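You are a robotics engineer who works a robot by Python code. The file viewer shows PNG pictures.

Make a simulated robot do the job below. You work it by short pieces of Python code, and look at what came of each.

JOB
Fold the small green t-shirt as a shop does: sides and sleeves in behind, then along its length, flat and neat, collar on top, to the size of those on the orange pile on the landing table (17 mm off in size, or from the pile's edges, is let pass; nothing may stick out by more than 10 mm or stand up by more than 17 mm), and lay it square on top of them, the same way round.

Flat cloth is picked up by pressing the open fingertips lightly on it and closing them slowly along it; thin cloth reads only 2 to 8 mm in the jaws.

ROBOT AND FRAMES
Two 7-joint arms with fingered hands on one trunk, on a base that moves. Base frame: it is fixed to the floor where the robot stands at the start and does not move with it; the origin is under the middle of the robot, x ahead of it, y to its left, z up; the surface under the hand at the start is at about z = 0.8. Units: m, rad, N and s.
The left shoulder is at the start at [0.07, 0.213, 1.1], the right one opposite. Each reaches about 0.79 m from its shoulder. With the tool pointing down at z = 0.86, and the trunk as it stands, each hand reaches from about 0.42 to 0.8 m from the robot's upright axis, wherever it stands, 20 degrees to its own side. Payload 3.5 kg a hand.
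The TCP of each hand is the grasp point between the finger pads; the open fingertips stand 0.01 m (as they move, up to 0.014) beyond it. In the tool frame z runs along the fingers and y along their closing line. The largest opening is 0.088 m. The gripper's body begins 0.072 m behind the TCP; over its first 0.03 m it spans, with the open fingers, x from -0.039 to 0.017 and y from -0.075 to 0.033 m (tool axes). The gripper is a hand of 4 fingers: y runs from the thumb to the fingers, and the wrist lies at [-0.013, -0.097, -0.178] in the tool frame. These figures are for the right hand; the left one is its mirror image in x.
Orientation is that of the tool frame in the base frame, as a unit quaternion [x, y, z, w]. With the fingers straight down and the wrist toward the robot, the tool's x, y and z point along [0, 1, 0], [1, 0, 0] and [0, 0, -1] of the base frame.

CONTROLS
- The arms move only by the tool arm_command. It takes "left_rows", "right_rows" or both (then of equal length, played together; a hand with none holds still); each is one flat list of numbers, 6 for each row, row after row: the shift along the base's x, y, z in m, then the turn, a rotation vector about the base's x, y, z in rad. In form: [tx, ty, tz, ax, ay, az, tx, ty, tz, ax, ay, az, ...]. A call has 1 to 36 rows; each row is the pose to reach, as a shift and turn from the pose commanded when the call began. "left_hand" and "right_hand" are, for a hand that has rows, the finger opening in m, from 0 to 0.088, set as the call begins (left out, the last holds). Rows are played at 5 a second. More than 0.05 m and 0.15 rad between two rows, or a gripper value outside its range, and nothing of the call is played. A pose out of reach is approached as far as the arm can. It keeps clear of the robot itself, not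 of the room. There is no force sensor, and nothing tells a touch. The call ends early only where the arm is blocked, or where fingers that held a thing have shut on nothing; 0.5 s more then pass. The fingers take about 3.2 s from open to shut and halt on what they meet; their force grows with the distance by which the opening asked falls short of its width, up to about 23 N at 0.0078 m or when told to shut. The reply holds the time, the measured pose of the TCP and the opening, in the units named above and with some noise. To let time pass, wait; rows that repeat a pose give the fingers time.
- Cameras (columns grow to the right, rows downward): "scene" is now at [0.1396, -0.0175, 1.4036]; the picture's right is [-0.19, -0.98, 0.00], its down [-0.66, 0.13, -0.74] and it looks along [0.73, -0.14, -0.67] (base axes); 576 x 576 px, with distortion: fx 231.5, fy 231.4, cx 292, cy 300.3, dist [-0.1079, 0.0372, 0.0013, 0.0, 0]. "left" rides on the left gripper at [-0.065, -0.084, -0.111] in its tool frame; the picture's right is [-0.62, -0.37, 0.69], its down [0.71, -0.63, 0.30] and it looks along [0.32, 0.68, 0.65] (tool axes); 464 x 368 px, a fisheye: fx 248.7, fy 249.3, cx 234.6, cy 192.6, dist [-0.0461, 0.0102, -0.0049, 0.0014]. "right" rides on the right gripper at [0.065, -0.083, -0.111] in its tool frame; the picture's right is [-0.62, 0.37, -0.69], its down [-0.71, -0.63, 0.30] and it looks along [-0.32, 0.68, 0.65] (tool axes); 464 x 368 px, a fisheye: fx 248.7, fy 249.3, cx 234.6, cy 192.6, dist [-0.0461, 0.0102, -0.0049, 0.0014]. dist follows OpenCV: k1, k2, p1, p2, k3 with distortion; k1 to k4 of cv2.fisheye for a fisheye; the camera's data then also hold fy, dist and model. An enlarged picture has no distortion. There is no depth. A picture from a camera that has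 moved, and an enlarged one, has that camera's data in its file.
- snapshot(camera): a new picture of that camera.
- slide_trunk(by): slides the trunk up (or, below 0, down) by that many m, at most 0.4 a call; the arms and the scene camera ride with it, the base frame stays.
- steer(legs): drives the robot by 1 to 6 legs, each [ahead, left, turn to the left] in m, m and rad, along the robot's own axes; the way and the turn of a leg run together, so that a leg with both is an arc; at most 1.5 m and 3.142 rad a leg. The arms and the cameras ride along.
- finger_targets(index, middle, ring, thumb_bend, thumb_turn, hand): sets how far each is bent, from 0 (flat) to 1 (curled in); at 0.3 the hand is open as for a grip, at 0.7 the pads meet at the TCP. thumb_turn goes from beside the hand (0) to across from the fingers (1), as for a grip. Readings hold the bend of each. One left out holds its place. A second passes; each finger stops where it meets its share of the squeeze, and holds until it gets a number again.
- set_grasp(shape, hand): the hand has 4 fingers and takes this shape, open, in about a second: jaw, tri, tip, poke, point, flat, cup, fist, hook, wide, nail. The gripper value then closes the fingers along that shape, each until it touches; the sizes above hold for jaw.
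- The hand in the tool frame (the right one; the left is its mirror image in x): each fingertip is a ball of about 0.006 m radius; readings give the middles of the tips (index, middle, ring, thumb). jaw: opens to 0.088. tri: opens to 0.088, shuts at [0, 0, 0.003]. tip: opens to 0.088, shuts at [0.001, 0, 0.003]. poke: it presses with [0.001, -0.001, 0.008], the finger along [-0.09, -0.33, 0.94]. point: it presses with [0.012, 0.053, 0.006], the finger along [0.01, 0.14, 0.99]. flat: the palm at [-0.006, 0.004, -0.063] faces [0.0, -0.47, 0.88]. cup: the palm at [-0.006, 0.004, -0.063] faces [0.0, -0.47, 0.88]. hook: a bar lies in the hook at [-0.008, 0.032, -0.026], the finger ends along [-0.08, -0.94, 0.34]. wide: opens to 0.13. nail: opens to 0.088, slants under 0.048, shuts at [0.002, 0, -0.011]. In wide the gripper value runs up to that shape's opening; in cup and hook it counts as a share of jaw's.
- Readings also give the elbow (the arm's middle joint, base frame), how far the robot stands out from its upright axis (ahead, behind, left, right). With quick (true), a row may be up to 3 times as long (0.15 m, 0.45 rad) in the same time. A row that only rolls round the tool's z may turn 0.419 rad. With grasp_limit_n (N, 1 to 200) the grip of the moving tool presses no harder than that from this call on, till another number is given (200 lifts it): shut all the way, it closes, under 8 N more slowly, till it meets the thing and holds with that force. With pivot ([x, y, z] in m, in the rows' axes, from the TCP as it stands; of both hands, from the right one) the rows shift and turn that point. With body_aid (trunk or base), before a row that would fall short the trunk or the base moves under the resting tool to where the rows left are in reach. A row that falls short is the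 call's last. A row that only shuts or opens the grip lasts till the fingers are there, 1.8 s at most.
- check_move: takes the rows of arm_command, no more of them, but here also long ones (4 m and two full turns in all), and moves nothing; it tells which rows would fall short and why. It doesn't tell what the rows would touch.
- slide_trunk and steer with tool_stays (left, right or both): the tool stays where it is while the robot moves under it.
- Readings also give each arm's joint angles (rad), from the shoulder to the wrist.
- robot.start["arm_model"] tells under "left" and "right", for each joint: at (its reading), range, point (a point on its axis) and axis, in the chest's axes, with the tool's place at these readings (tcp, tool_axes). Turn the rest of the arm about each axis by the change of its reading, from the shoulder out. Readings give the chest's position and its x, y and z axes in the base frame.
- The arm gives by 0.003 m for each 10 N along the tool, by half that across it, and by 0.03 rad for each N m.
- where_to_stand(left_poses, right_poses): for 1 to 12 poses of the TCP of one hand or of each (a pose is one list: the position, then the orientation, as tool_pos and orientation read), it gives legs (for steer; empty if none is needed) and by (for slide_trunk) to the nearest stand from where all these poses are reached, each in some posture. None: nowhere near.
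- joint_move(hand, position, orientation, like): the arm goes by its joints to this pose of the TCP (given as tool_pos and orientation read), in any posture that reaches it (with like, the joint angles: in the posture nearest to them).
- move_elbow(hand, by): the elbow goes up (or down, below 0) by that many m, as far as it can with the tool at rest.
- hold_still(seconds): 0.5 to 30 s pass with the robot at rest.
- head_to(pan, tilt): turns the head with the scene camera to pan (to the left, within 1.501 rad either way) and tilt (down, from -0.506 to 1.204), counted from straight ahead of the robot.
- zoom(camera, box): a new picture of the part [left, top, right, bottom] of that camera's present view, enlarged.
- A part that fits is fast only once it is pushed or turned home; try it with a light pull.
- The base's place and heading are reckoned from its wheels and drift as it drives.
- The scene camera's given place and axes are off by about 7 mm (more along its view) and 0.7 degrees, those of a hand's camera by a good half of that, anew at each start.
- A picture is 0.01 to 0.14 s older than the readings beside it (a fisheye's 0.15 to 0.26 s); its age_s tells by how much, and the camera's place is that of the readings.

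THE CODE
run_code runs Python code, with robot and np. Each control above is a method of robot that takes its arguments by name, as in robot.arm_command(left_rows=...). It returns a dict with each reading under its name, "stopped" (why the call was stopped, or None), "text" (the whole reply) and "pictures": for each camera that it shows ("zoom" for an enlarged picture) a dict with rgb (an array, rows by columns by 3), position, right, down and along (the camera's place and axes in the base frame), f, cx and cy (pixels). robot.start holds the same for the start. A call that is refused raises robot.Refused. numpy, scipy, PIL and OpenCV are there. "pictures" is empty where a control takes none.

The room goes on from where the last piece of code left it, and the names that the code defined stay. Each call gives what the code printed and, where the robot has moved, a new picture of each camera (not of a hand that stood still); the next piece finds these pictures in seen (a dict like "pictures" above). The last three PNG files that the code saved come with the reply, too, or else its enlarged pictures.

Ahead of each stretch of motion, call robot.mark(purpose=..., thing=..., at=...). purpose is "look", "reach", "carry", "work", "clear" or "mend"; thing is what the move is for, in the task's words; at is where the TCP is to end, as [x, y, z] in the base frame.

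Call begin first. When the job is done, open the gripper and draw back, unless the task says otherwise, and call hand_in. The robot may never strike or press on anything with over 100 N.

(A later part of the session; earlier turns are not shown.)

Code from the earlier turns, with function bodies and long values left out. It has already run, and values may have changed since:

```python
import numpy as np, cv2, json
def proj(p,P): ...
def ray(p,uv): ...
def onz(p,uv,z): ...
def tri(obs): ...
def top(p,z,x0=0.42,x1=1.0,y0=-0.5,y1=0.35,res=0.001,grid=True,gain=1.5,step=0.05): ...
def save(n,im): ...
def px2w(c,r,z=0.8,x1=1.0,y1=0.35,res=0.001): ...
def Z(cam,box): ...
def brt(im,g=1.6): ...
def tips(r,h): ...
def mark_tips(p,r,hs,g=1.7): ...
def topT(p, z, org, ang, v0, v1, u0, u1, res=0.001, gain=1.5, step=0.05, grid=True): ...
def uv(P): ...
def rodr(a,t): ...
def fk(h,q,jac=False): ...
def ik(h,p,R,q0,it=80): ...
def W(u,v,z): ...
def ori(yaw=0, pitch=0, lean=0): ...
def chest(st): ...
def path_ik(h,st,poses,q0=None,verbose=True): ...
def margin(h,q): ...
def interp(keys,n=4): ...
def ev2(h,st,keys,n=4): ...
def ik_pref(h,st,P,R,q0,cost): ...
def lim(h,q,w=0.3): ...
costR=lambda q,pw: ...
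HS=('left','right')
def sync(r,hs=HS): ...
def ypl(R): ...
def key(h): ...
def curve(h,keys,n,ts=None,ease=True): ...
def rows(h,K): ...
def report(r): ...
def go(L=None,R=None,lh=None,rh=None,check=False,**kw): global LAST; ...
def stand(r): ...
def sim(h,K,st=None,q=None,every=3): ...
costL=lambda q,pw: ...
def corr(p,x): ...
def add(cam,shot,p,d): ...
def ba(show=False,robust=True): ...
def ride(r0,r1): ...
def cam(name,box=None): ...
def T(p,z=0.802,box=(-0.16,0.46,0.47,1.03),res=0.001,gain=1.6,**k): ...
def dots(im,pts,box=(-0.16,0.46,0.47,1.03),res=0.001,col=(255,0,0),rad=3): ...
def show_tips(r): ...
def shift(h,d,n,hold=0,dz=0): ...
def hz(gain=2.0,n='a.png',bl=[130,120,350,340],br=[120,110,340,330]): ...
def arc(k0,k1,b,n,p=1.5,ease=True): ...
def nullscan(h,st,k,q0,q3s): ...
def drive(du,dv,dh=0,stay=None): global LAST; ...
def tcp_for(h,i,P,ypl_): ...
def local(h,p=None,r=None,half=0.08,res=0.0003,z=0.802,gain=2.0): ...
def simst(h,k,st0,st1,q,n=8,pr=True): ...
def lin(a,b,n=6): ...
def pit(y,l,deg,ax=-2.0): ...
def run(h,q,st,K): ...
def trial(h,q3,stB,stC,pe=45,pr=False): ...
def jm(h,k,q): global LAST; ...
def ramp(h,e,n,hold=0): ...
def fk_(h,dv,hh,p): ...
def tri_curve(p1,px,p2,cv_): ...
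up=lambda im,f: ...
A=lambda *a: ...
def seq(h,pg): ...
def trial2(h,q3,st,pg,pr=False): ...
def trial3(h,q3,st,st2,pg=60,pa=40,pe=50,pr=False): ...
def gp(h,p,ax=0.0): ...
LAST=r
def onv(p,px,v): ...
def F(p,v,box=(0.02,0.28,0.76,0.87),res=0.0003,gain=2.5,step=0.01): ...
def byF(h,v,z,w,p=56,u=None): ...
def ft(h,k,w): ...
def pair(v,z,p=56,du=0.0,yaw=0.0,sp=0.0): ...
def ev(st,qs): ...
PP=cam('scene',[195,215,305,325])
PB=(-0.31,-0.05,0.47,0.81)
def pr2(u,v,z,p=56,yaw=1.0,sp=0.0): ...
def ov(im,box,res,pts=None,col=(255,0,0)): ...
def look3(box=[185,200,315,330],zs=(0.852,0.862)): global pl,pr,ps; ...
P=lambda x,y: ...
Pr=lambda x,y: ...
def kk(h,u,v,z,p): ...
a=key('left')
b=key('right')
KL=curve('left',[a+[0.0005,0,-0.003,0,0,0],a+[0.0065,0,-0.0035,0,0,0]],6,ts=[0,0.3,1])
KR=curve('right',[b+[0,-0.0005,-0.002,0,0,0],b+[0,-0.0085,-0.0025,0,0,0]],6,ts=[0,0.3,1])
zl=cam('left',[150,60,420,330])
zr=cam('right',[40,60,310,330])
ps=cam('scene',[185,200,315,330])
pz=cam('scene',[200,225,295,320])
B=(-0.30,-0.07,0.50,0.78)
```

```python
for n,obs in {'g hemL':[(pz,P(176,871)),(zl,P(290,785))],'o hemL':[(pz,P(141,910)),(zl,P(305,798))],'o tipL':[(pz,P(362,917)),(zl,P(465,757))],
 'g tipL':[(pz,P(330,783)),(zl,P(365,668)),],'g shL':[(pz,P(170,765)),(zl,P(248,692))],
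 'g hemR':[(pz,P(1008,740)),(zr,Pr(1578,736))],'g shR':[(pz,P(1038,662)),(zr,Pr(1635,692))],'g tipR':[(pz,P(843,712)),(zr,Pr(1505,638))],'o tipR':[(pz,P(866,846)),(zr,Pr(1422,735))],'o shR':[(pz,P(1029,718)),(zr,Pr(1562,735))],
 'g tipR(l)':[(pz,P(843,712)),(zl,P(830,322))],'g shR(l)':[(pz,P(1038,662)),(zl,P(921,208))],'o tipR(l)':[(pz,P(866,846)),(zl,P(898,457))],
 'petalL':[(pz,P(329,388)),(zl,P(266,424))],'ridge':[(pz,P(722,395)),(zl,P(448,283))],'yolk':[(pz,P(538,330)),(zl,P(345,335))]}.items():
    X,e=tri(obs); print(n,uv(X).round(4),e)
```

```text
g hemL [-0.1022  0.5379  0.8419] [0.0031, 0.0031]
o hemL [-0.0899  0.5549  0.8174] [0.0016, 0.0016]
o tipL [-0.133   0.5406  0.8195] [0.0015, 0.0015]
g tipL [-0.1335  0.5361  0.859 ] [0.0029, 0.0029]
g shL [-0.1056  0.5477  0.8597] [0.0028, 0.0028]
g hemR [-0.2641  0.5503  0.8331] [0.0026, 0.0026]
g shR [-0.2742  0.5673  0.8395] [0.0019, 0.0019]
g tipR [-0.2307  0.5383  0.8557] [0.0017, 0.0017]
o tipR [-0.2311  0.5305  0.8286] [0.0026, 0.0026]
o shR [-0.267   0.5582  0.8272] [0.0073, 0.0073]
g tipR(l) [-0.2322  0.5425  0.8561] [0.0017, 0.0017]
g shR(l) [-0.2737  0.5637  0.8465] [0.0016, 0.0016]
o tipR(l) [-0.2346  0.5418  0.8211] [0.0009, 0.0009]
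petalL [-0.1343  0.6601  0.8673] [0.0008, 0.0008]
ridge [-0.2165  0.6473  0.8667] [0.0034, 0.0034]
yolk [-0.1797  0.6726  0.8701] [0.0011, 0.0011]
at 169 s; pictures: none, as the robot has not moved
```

```python
a=key('left'); b=key('right')
ts=np.array([0,0.2,0.5,1.4,2.6])/2.6
KL=curve('left',[a+[0,0,0.011,0,0,0],a+[0.004,0,0.03,0,0,0],[-0.06,0.578,0.935]+gp('left',28),[0.02,0.56,0.96]+gp('left',30)],13,ts=ts,ease=False)
KR=curve('right',[b+[0,0,0.011,0,0,0],b+[-0.004,0,0.03,0,0,0],[-0.30,0.572,0.93]+gp('right',28),[-0.37,0.555,0.955]+gp('right',30)],13,ts=ts,ease=False)
sim('left',KL,every=4); sim('right',KR,every=4)
r_=go(KL,KR,check=True)
```

```text
l 0 [ -0.123   0.589   0.875  -6.238  26.687 -12.559] e 0.0 q [2.64 0.19 0.58 1.82 0.39 0.24 0.04] elb [0.07 0.21 1.12] j5 [-0.05  0.37  1.03]
l 4 [ -0.091   0.584   0.919  -6.442  27.633 -12.455] e 0.0 q [ 2.74  0.28  0.55  1.82  0.37  0.14 -0.03] elb [0.1  0.18 1.13] j5 [-0.02  0.36  1.07]
l 8 [ -0.034   0.572   0.946  -6.836  29.474 -12.247] e 0.0 q [ 2.85  0.43  0.47  1.87  0.33  0.1  -0.16] elb [0.14 0.15 1.13] j5 [0.04 0.34 1.08]
l 12 [  0.02    0.56    0.96   -7.106  30.754 -12.094] e 0.0 q [ 2.94  0.58  0.39  1.9   0.31  0.05 -0.31] elb [0.18 0.13 1.12] j5 [0.09 0.33 1.09]
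r 0 [-0.243  0.58   0.871  6.699 26.791 13.452] e 0.0 q [2.61 0.28 0.65 1.87 0.45 0.28 0.01] elb [-0.46  0.22  1.12] j5 [-0.32  0.37  1.03]
r 4 [-0.273  0.576  0.915  6.919 27.739 13.34 ] e 0.0 q [ 2.71  0.36  0.63  1.86  0.45  0.18 -0.07] elb [-0.48  0.19  1.12] j5 [-0.35  0.36  1.06]
r 8 [-0.323  0.567  0.941  7.342 29.585 13.117] e 0.0 q [ 2.81  0.5   0.56  1.9   0.41  0.13 -0.19] elb [-0.52  0.16  1.12] j5 [-0.4   0.34  1.08]
r 12 [-0.37   0.555  0.955  7.631 30.867 12.953] e 0.0 q [ 2.9   0.64  0.49  1.93  0.4   0.09 -0.31] elb [-0.56  0.13  1.11] j5 [-0.45  0.32  1.08]
every row is in reach
left fingertips at the last pose, as now bent (base frame): [[0.528, -0.19, 0.96], [0.534, -0.178, 0.957], [0.538, -0.164, 0.956], [0.526, -0.183, 0.957]]
right fingertips at the last pose, as now bent (base frame): [[0.383, -0.54, 0.955], [0.381, -0.553, 0.952], [0.375, -0.567, 0.95], [0.378, -0.544, 0.952]]
at 169 s; pictures: scene
```

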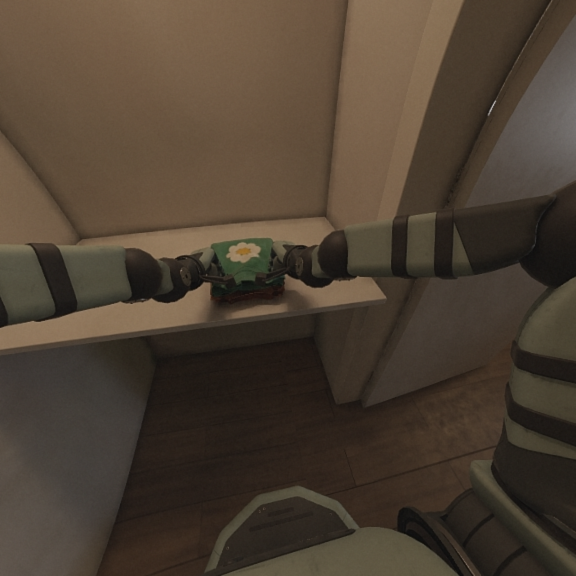

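```python
ts=np.array([0,0.2,0.5,2.0])/2.0
KL=curve('left',[a+[0,0,0.011,0,0,0],a+[0.004,0,0.03,0,0,0],[-0.045,0.592,0.925]+gp('left',30)],10,ts=ts,ease=False)
KR=curve('right',[b+[0,0,0.011,0,0,0],b+[-0.004,0,0.03,0,0,0],[-0.315,0.585,0.92]+gp('right',30)],10,ts=ts,ease=False)
sim('left',KL,every=9); sim('right',KR,every=9)
robot.mark(purpose="clear", thing="folded green t-shirt (lift the hands off it)", at=list(map(float,W(*KR[-1][:3]))))
r=go(KL,KR,lh=0.06,rh=0.06)
look3(zs=(0.845,0.862))
```

```text
l 0 [ -0.123   0.589   0.875  -6.238  26.687 -12.559] e 0.0 q [2.64 0.19 0.58 1.82 0.39 0.24 0.04] elb [0.07 0.21 1.12] j5 [-0.05  0.37  1.03]
l 9 [ -0.045   0.592   0.925  -7.106  30.754 -12.094] e 0.0 q [ 2.76  0.39  0.47  1.84  0.29  0.18 -0.16] elb [0.13 0.18 1.13] j5 [0.03 0.36 1.06]
r 0 [-0.243  0.58   0.871  6.699 26.791 13.452] e 0.0 q [2.61 0.28 0.65 1.87 0.45 0.28 0.01] elb [-0.46  0.22  1.12] j5 [-0.32  0.37  1.03]
r 9 [-0.315  0.585  0.92   7.631 30.867 12.953] e 0.0 q [ 2.73  0.47  0.56  1.88  0.37  0.22 -0.2 ] elb [-0.52  0.18  1.11] j5 [-0.39  0.36  1.06]
t 171.0 stopped None base [-0.0838, -0.1632, -0.373] chest z 0.8782
left uvz [-0.0432  0.591   0.9263] d(mm) [ 1.8 -1.   1.3] ypl [ -7.   30.6 -11.9] w 0.0626 elbow [0.136 0.173 1.126] q [ 2.78  0.41  0.46  1.86  0.28  0.18 -0.17]
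right uvz [-0.3119  0.5844  0.9212] d(mm) [ 3.1 -0.6  1.2] ypl [ 7.8 30.6 12.8] w 0.0602 elbow [-0.51   0.181  1.119] q [ 2.74  0.45  0.56  1.88  0.38  0.22 -0.18]
at 171 s; pictures: scene, right, left, h.png, s.png, t.png
```

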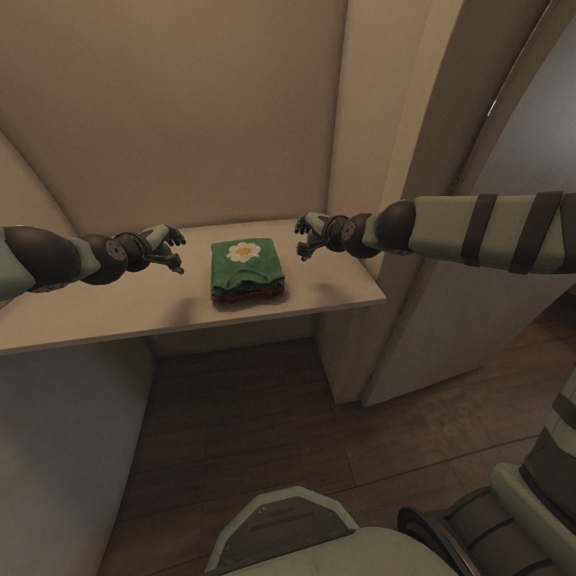

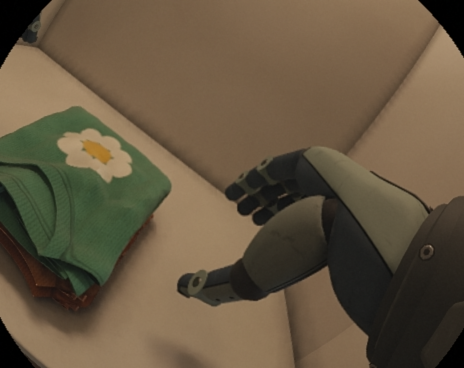

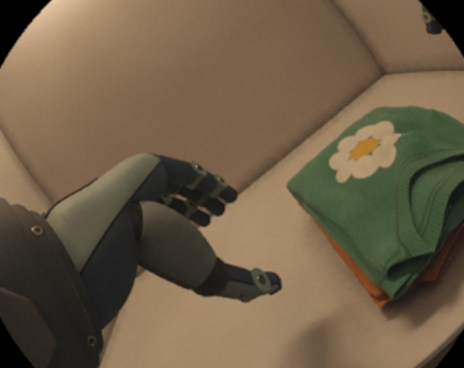

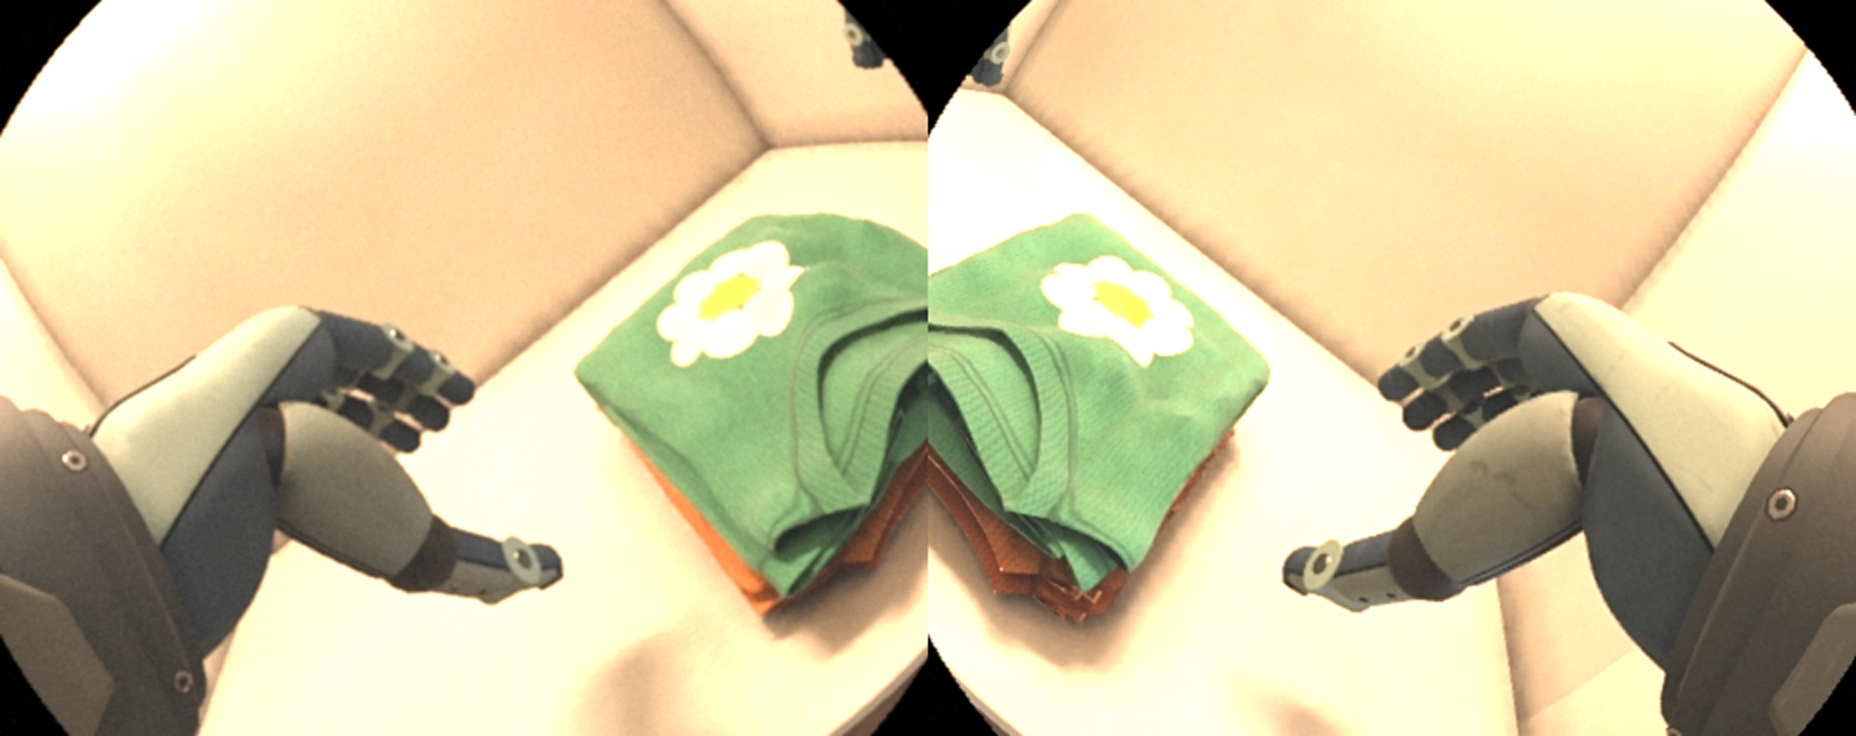

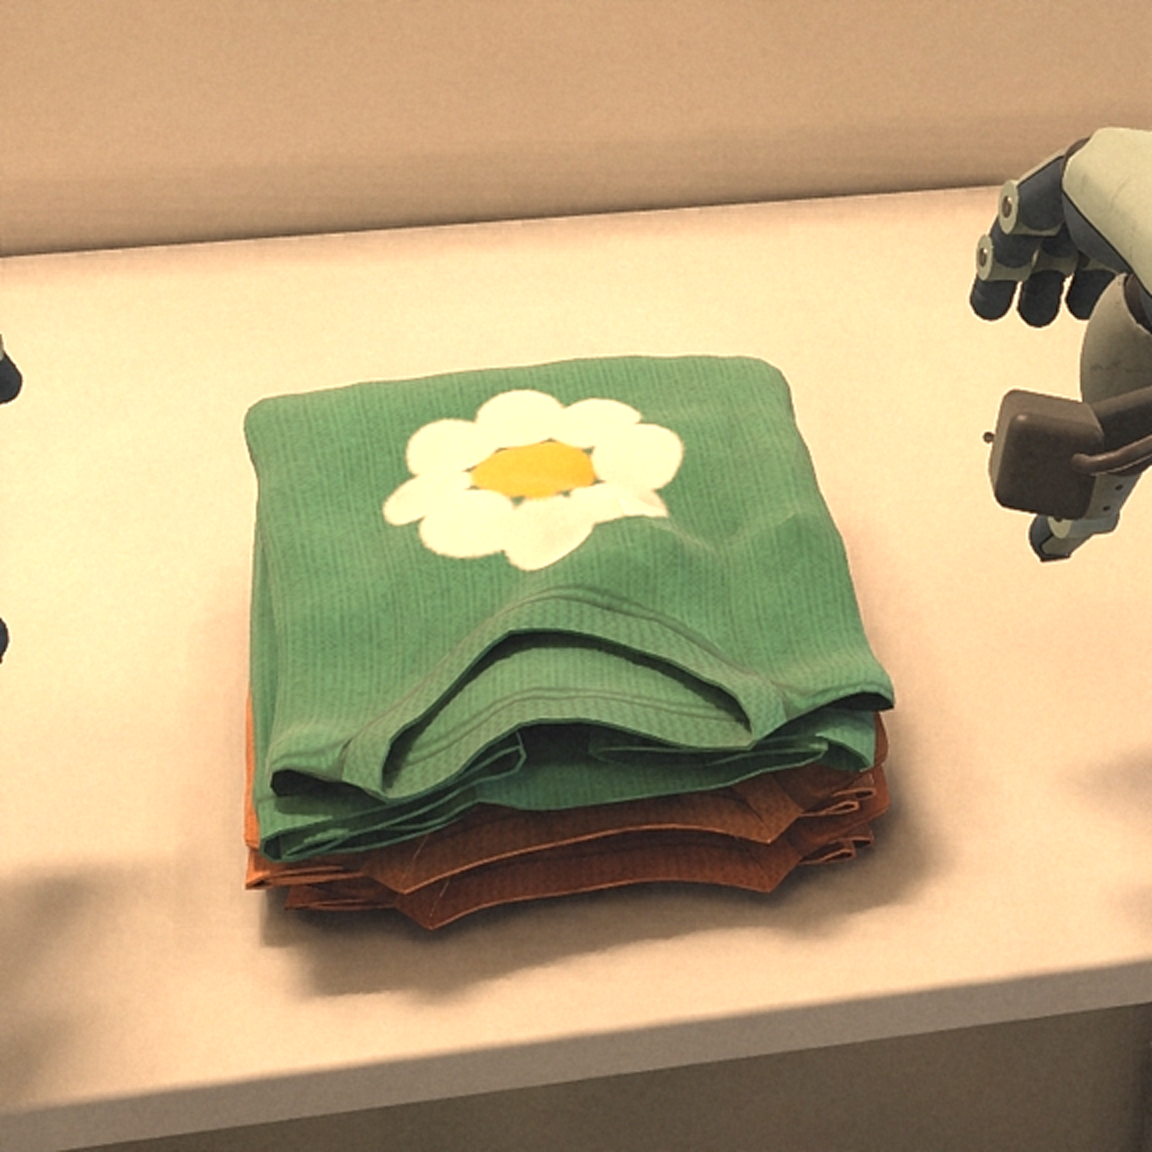

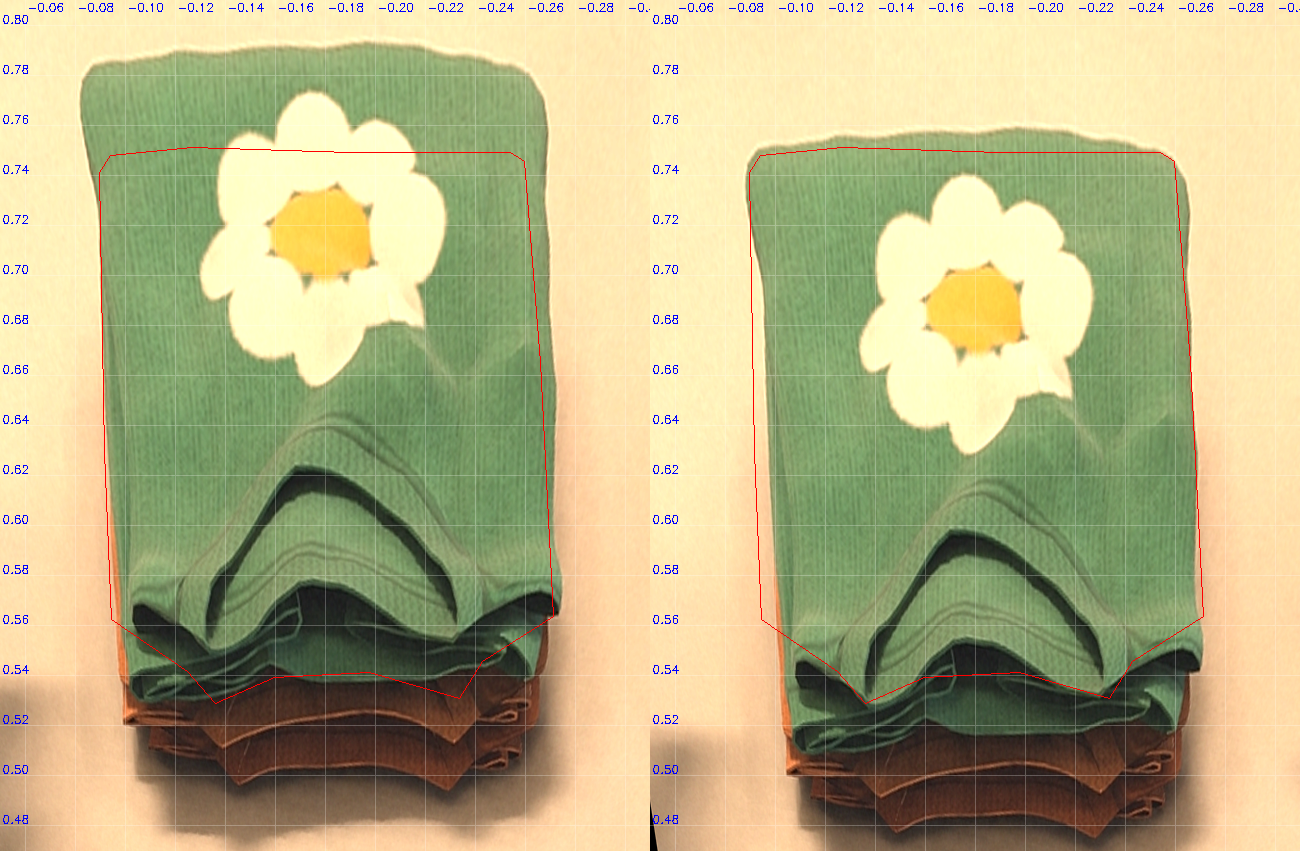

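```python
zl=cam('left',[270,90,464,320]); zr=cam('right',[0,90,194,320])
print(zl['rgb'].shape,zr['rgb'].shape,uv(zl['position']),uv(zr['position']))
save('h.png',up(brt(np.hstack([zl['rgb'],zr['rgb']]),1.6),2))
pz=cam('scene',[200,225,295,320]); save('s.png',up(brt(pz['rgb'],1.8),2))
```

```text
(464, 464, 3) (464, 464, 3) [-0.07989964  0.45543815  0.99216374] [-0.28174628  0.4512884   0.98769247]
at 171 s; pictures: h.png, s.png
```

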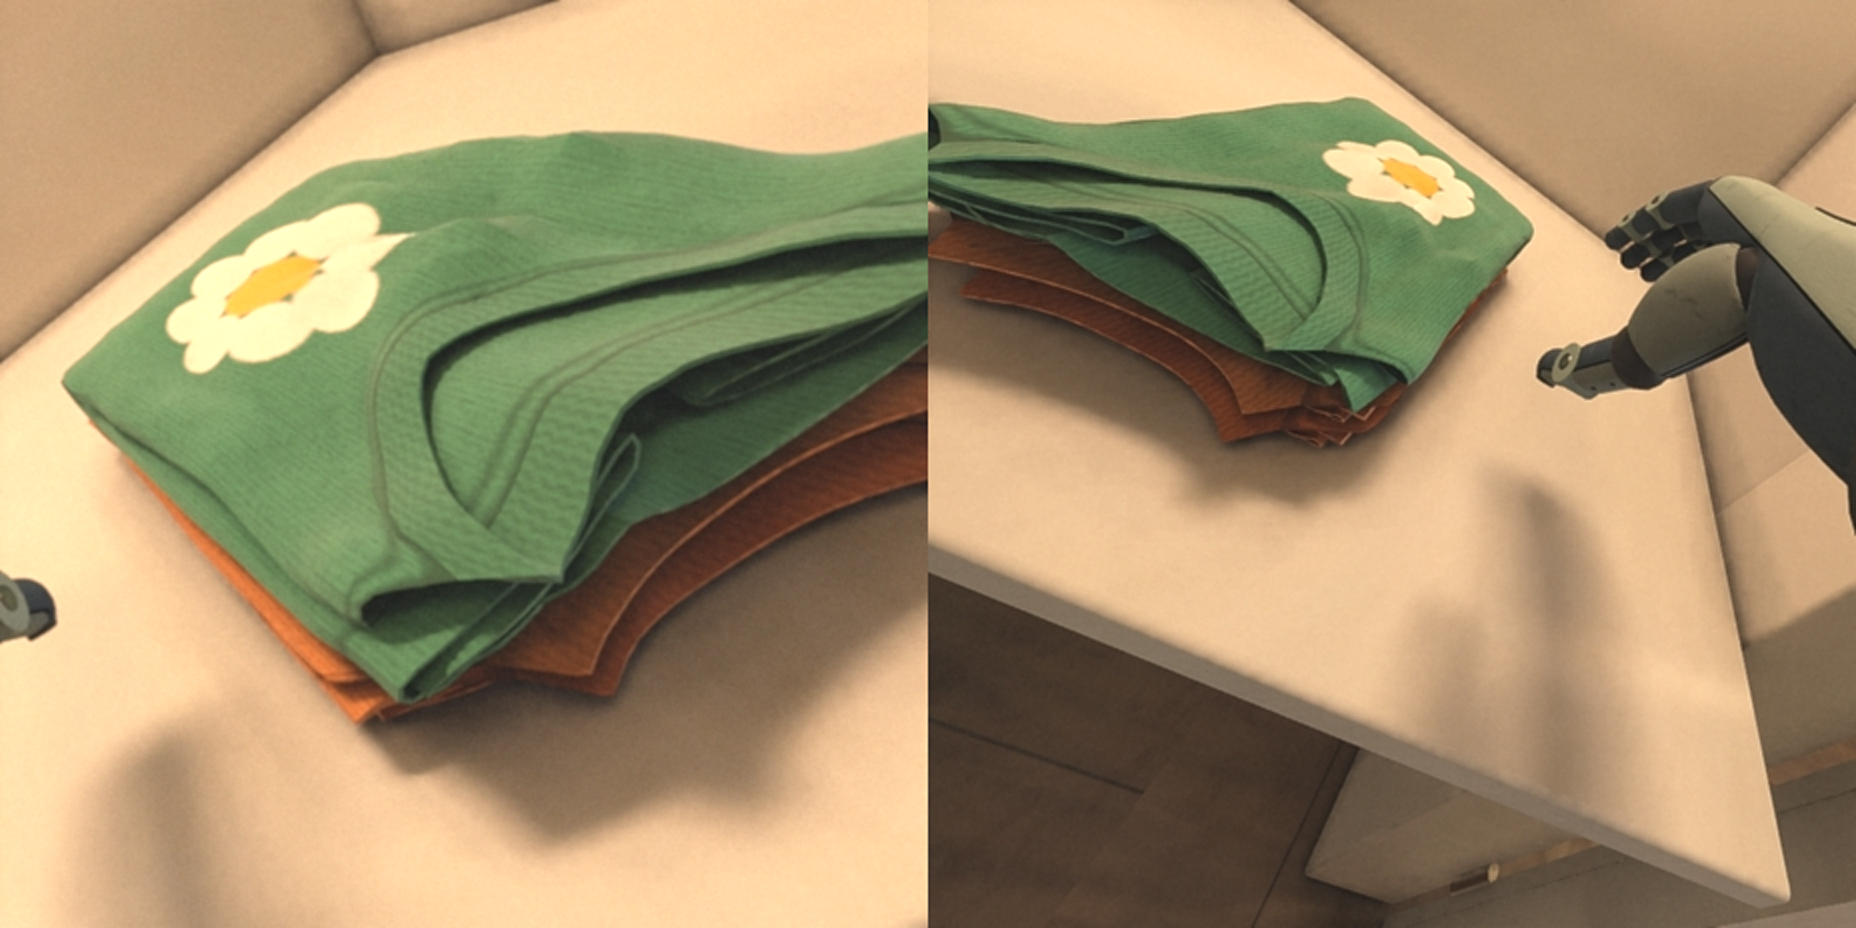

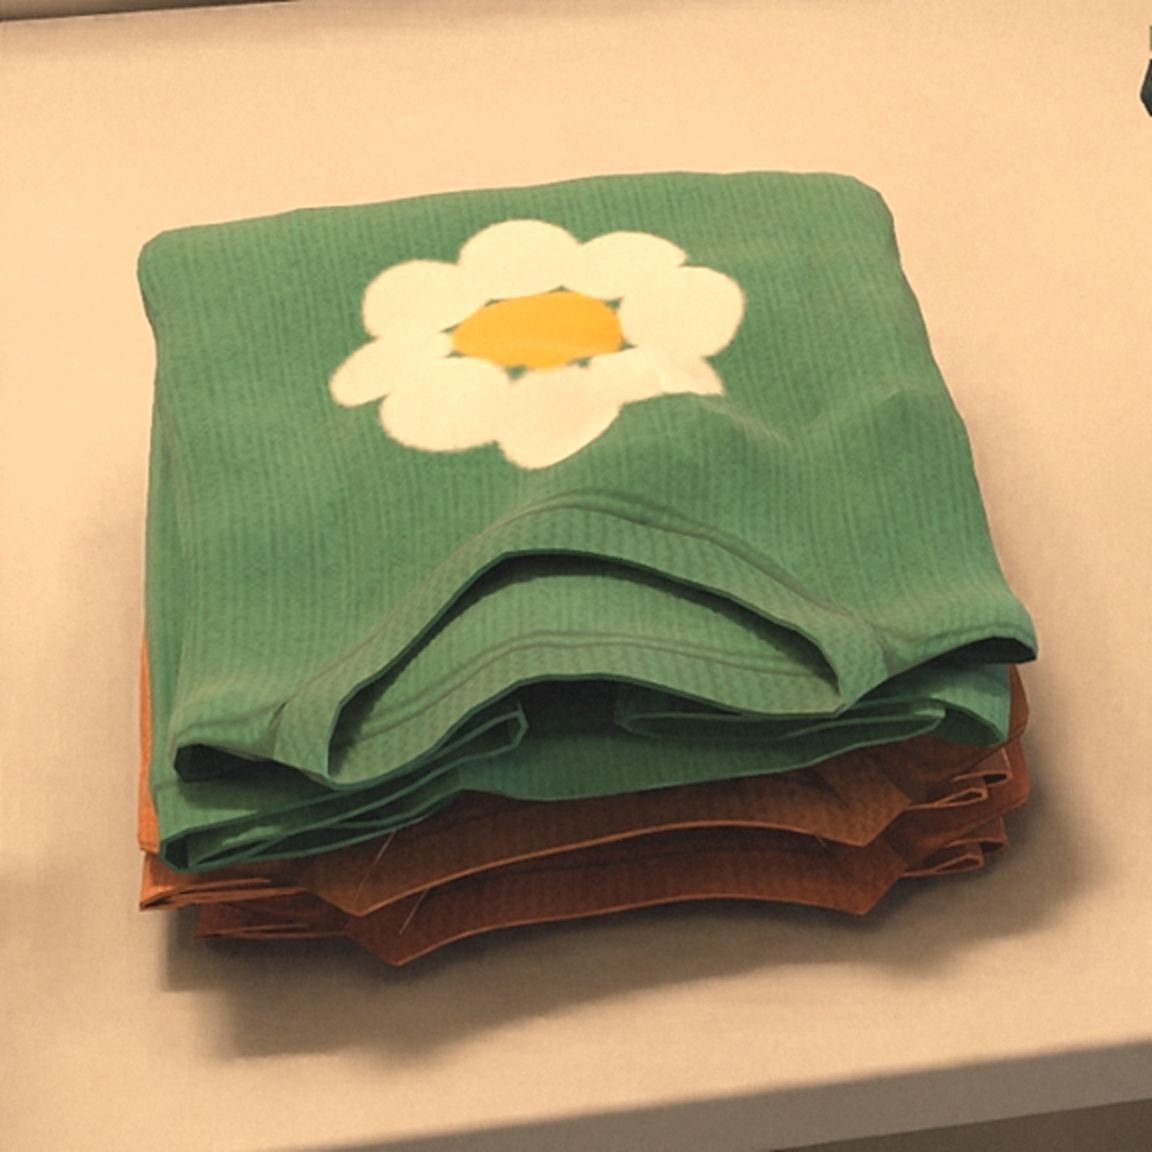

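```python
for n,obs in {
 'g farL':[(pz,P(139,262)),(zl,P(62,383))],
 'g farL3':[(pz,P(150,240)),(zl,P(68,372)),(zr,Pr(1352,99))],
 'g farR':[(pz,P(880,192)),(zr,Pr(1532,228))],
 'g farR3':[(pz,P(865,180)),(zr,Pr(1528,222)),(zl,P(335,166))],
 'o farL':[(PP,P(204,412)),(zl,P(90,420))],
 'g hemL':[(pz,P(178,871)),(zl,P(410,701))],'o hemL':[(pz,P(141,910)),(zl,P(360,724))],'o shL':[(pz,P(139,846)),(zl,P(325,682))],
 'g shL':[(pz,P(176,750)),(zl,P(362,602))],
 'g tipL':[(pz,P(331,783)),(zl,P(560,581))],'o tipL':[(pz,P(362,916)),(zl,P(594,676))],
 'g tipR':[(pz,P(843,712)),(zr,Pr(1266,350))],'o tipR':[(pz,P(866,846)),(zr,Pr(1241,415))],
 'g hemR':[(pz,P(1006,741)),(zr,Pr(1355,411))],'g shR':[(pz,P(1037,660)),(zr,Pr(1409,385))],
 'peak':[(pz,P(900,392)),(zl,P(575,132))],'ridge':[(pz,P(722,394)),(zl,P(415,234))],'yolk':[(pz,P(538,330)),(zl,P(273,286)),(zr,Pr(1410,178))],
 'petalL':[(pz,P(330,388)),(zl,P(190,372))],'collar':[(pz,P(503,553)),(zl,P(430,355))]}.items():
    X,e=tri(obs); print(n,uv(X).round(4),e)
```

```text
g farL [-0.0872  0.7402  0.8629] [0.0031, 0.0031]
g farL3 [-0.0934  0.712   0.8761] [0.0042, 0.0053, 0.0078]
g farR [-0.2612  0.7061  0.8762] [0.0015, 0.0015]
g farR3 [-0.2559  0.7317  0.8683] [0.0047, 0.0042, 0.0029]
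o farL [-0.0859  0.7604  0.8254] [0.001, 0.001]
g hemL [-0.1     0.55    0.8278] [0.001, 0.001]
o hemL [-0.088   0.5618  0.8095] [0.0008, 0.0008]
o shL [-0.0886  0.5703  0.8185] [0.0016, 0.0016]
g shL [-0.1053  0.5584  0.8517] [0.0002, 0.0002]
g tipL [-0.1347  0.5397  0.8533] [0.0004, 0.0004]
o tipL [-0.1336  0.5419  0.8175] [0.0008, 0.0008]
g tipR [-0.2312  0.531   0.8628] [0.0, 0.0]
o tipR [-0.2335  0.5309  0.8293] [0.0001, 0.0001]
g hemR [-0.2628  0.5403  0.8442] [0.0005, 0.0005]
g shR [-0.2716  0.553   0.8533] [0.0002, 0.0002]
peak [-0.2557  0.6302  0.8723] [0.0018, 0.0018]
ridge [-0.2188  0.6541  0.8618] [0.0017, 0.0017]
yolk [-0.1775  0.6721  0.8687] [0.0031, 0.0036, 0.0045]
petalL [-0.1322  0.6842  0.855 ] [0.0014, 0.0014]
collar [-0.1699  0.5995  0.8623] [0.0013, 0.0013]
at 171 s; pictures: none, as the robot has not moved
```

```python
robot.mark(purpose="clear", thing="folded green t-shirt on the orange pile (hands clear)", at=list(map(float,np.array(LAST['right_tool_pos'])+[0,0,0.14])))
r=robot.slide_trunk(by=0.14); LAST=r; sync(r); report(r)
pz2=cam('scene',[200,255,300,355]); save('s.png',up(brt(pz2['rgb'],1.8),2))
save('t.png',np.hstack([ov(T(pz2,z,box=PB,res=0.0004,step=0.02,gain=1.8),PB,0.0004) for z in (0.842,0.86)]))
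```

```text
t 173.2 stopped None base [-0.0838, -0.1632, -0.373] chest z 1.0186
left uvz [-0.0436  0.5917  1.0652] d(mm) [0. 0. 0.] ypl [ -7.   30.5 -11.9] w 0.0626 elbow [0.138 0.175 1.265] q [ 2.77  0.42  0.47  1.85  0.3   0.18 -0.18]
right uvz [-0.3125  0.585   1.0605] d(mm) [0. 0. 0.] ypl [ 7.7 30.7 12.9] w 0.0602 elbow [-0.512  0.182  1.257] q [ 2.73  0.46  0.58  1.88  0.39  0.22 -0.18]
at 173 s; pictures: scene, right, left, s.png, t.png
```

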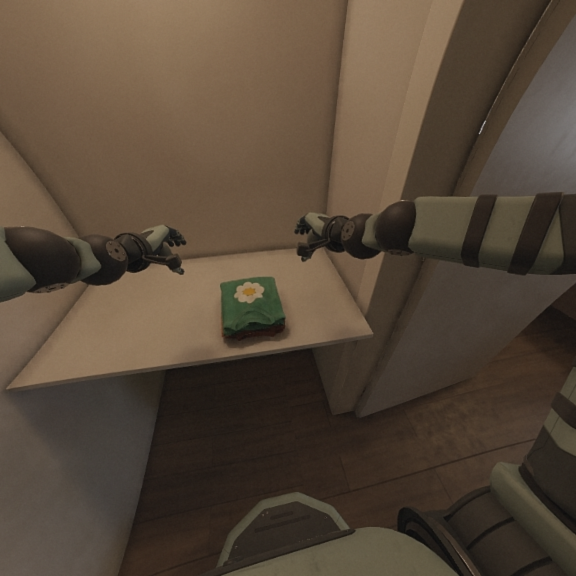

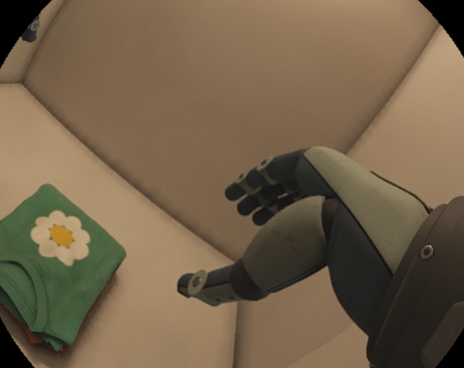

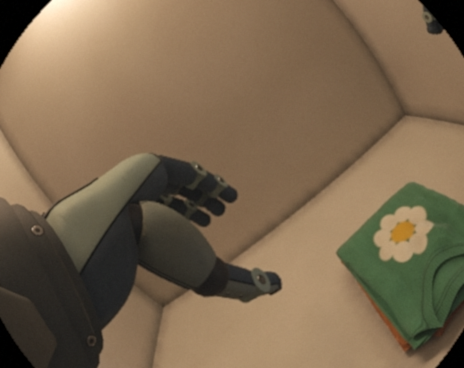

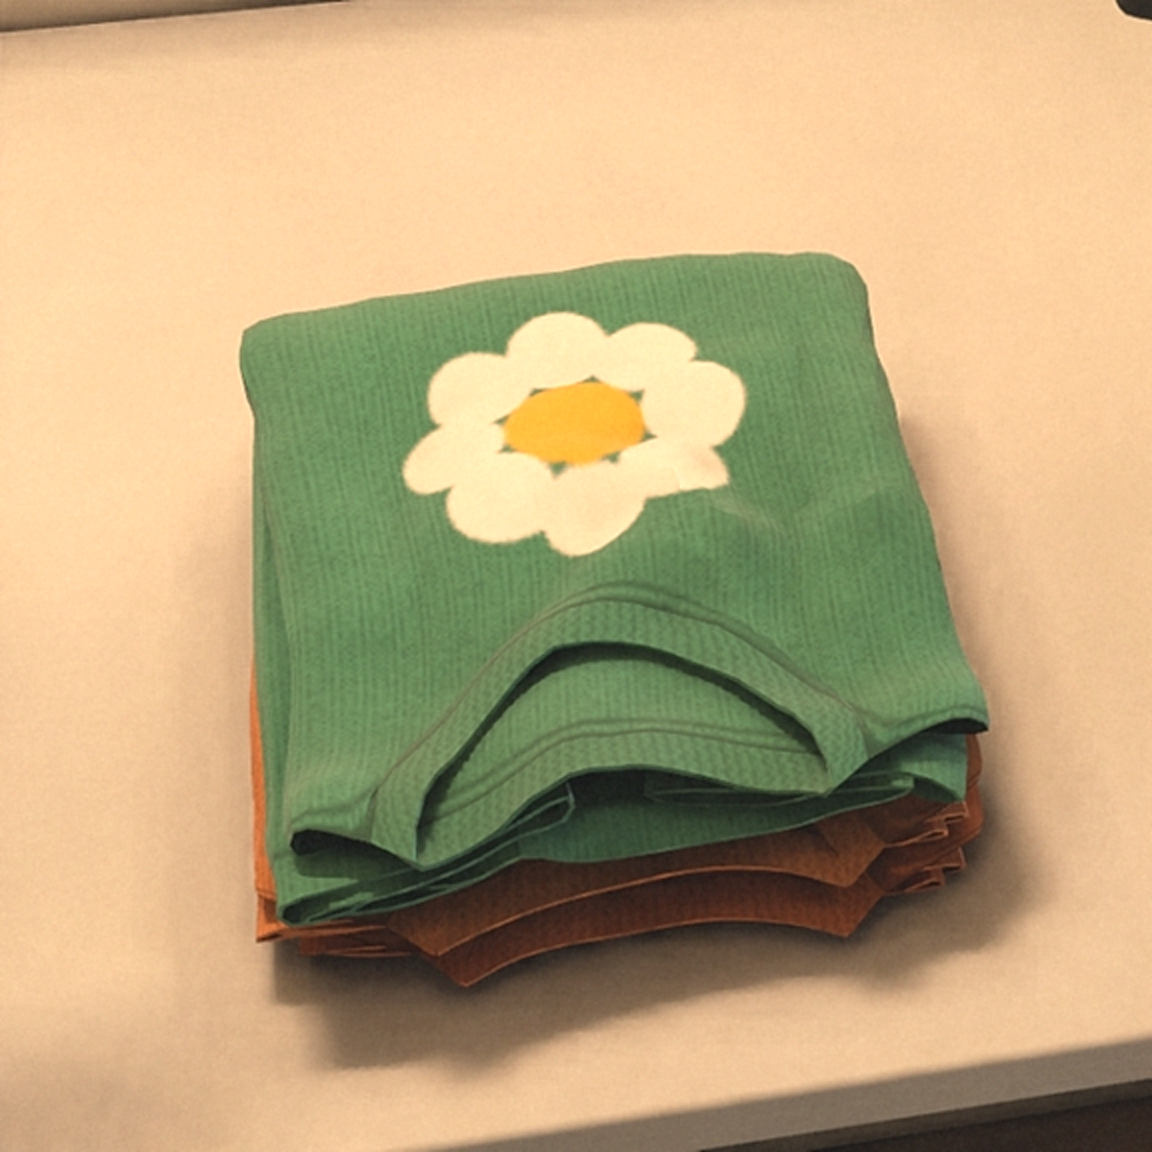

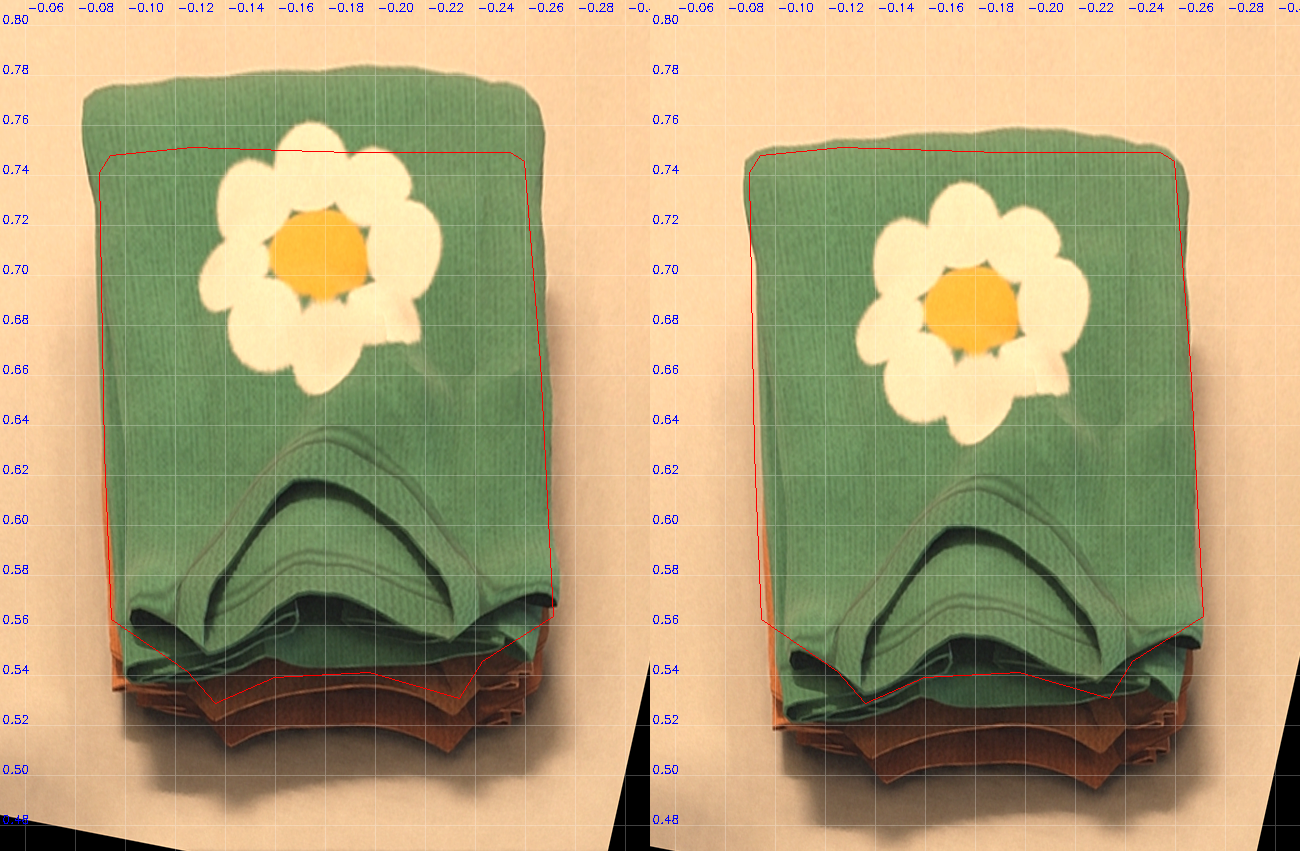

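Request:
hand_in()

```text
Handed in.
```

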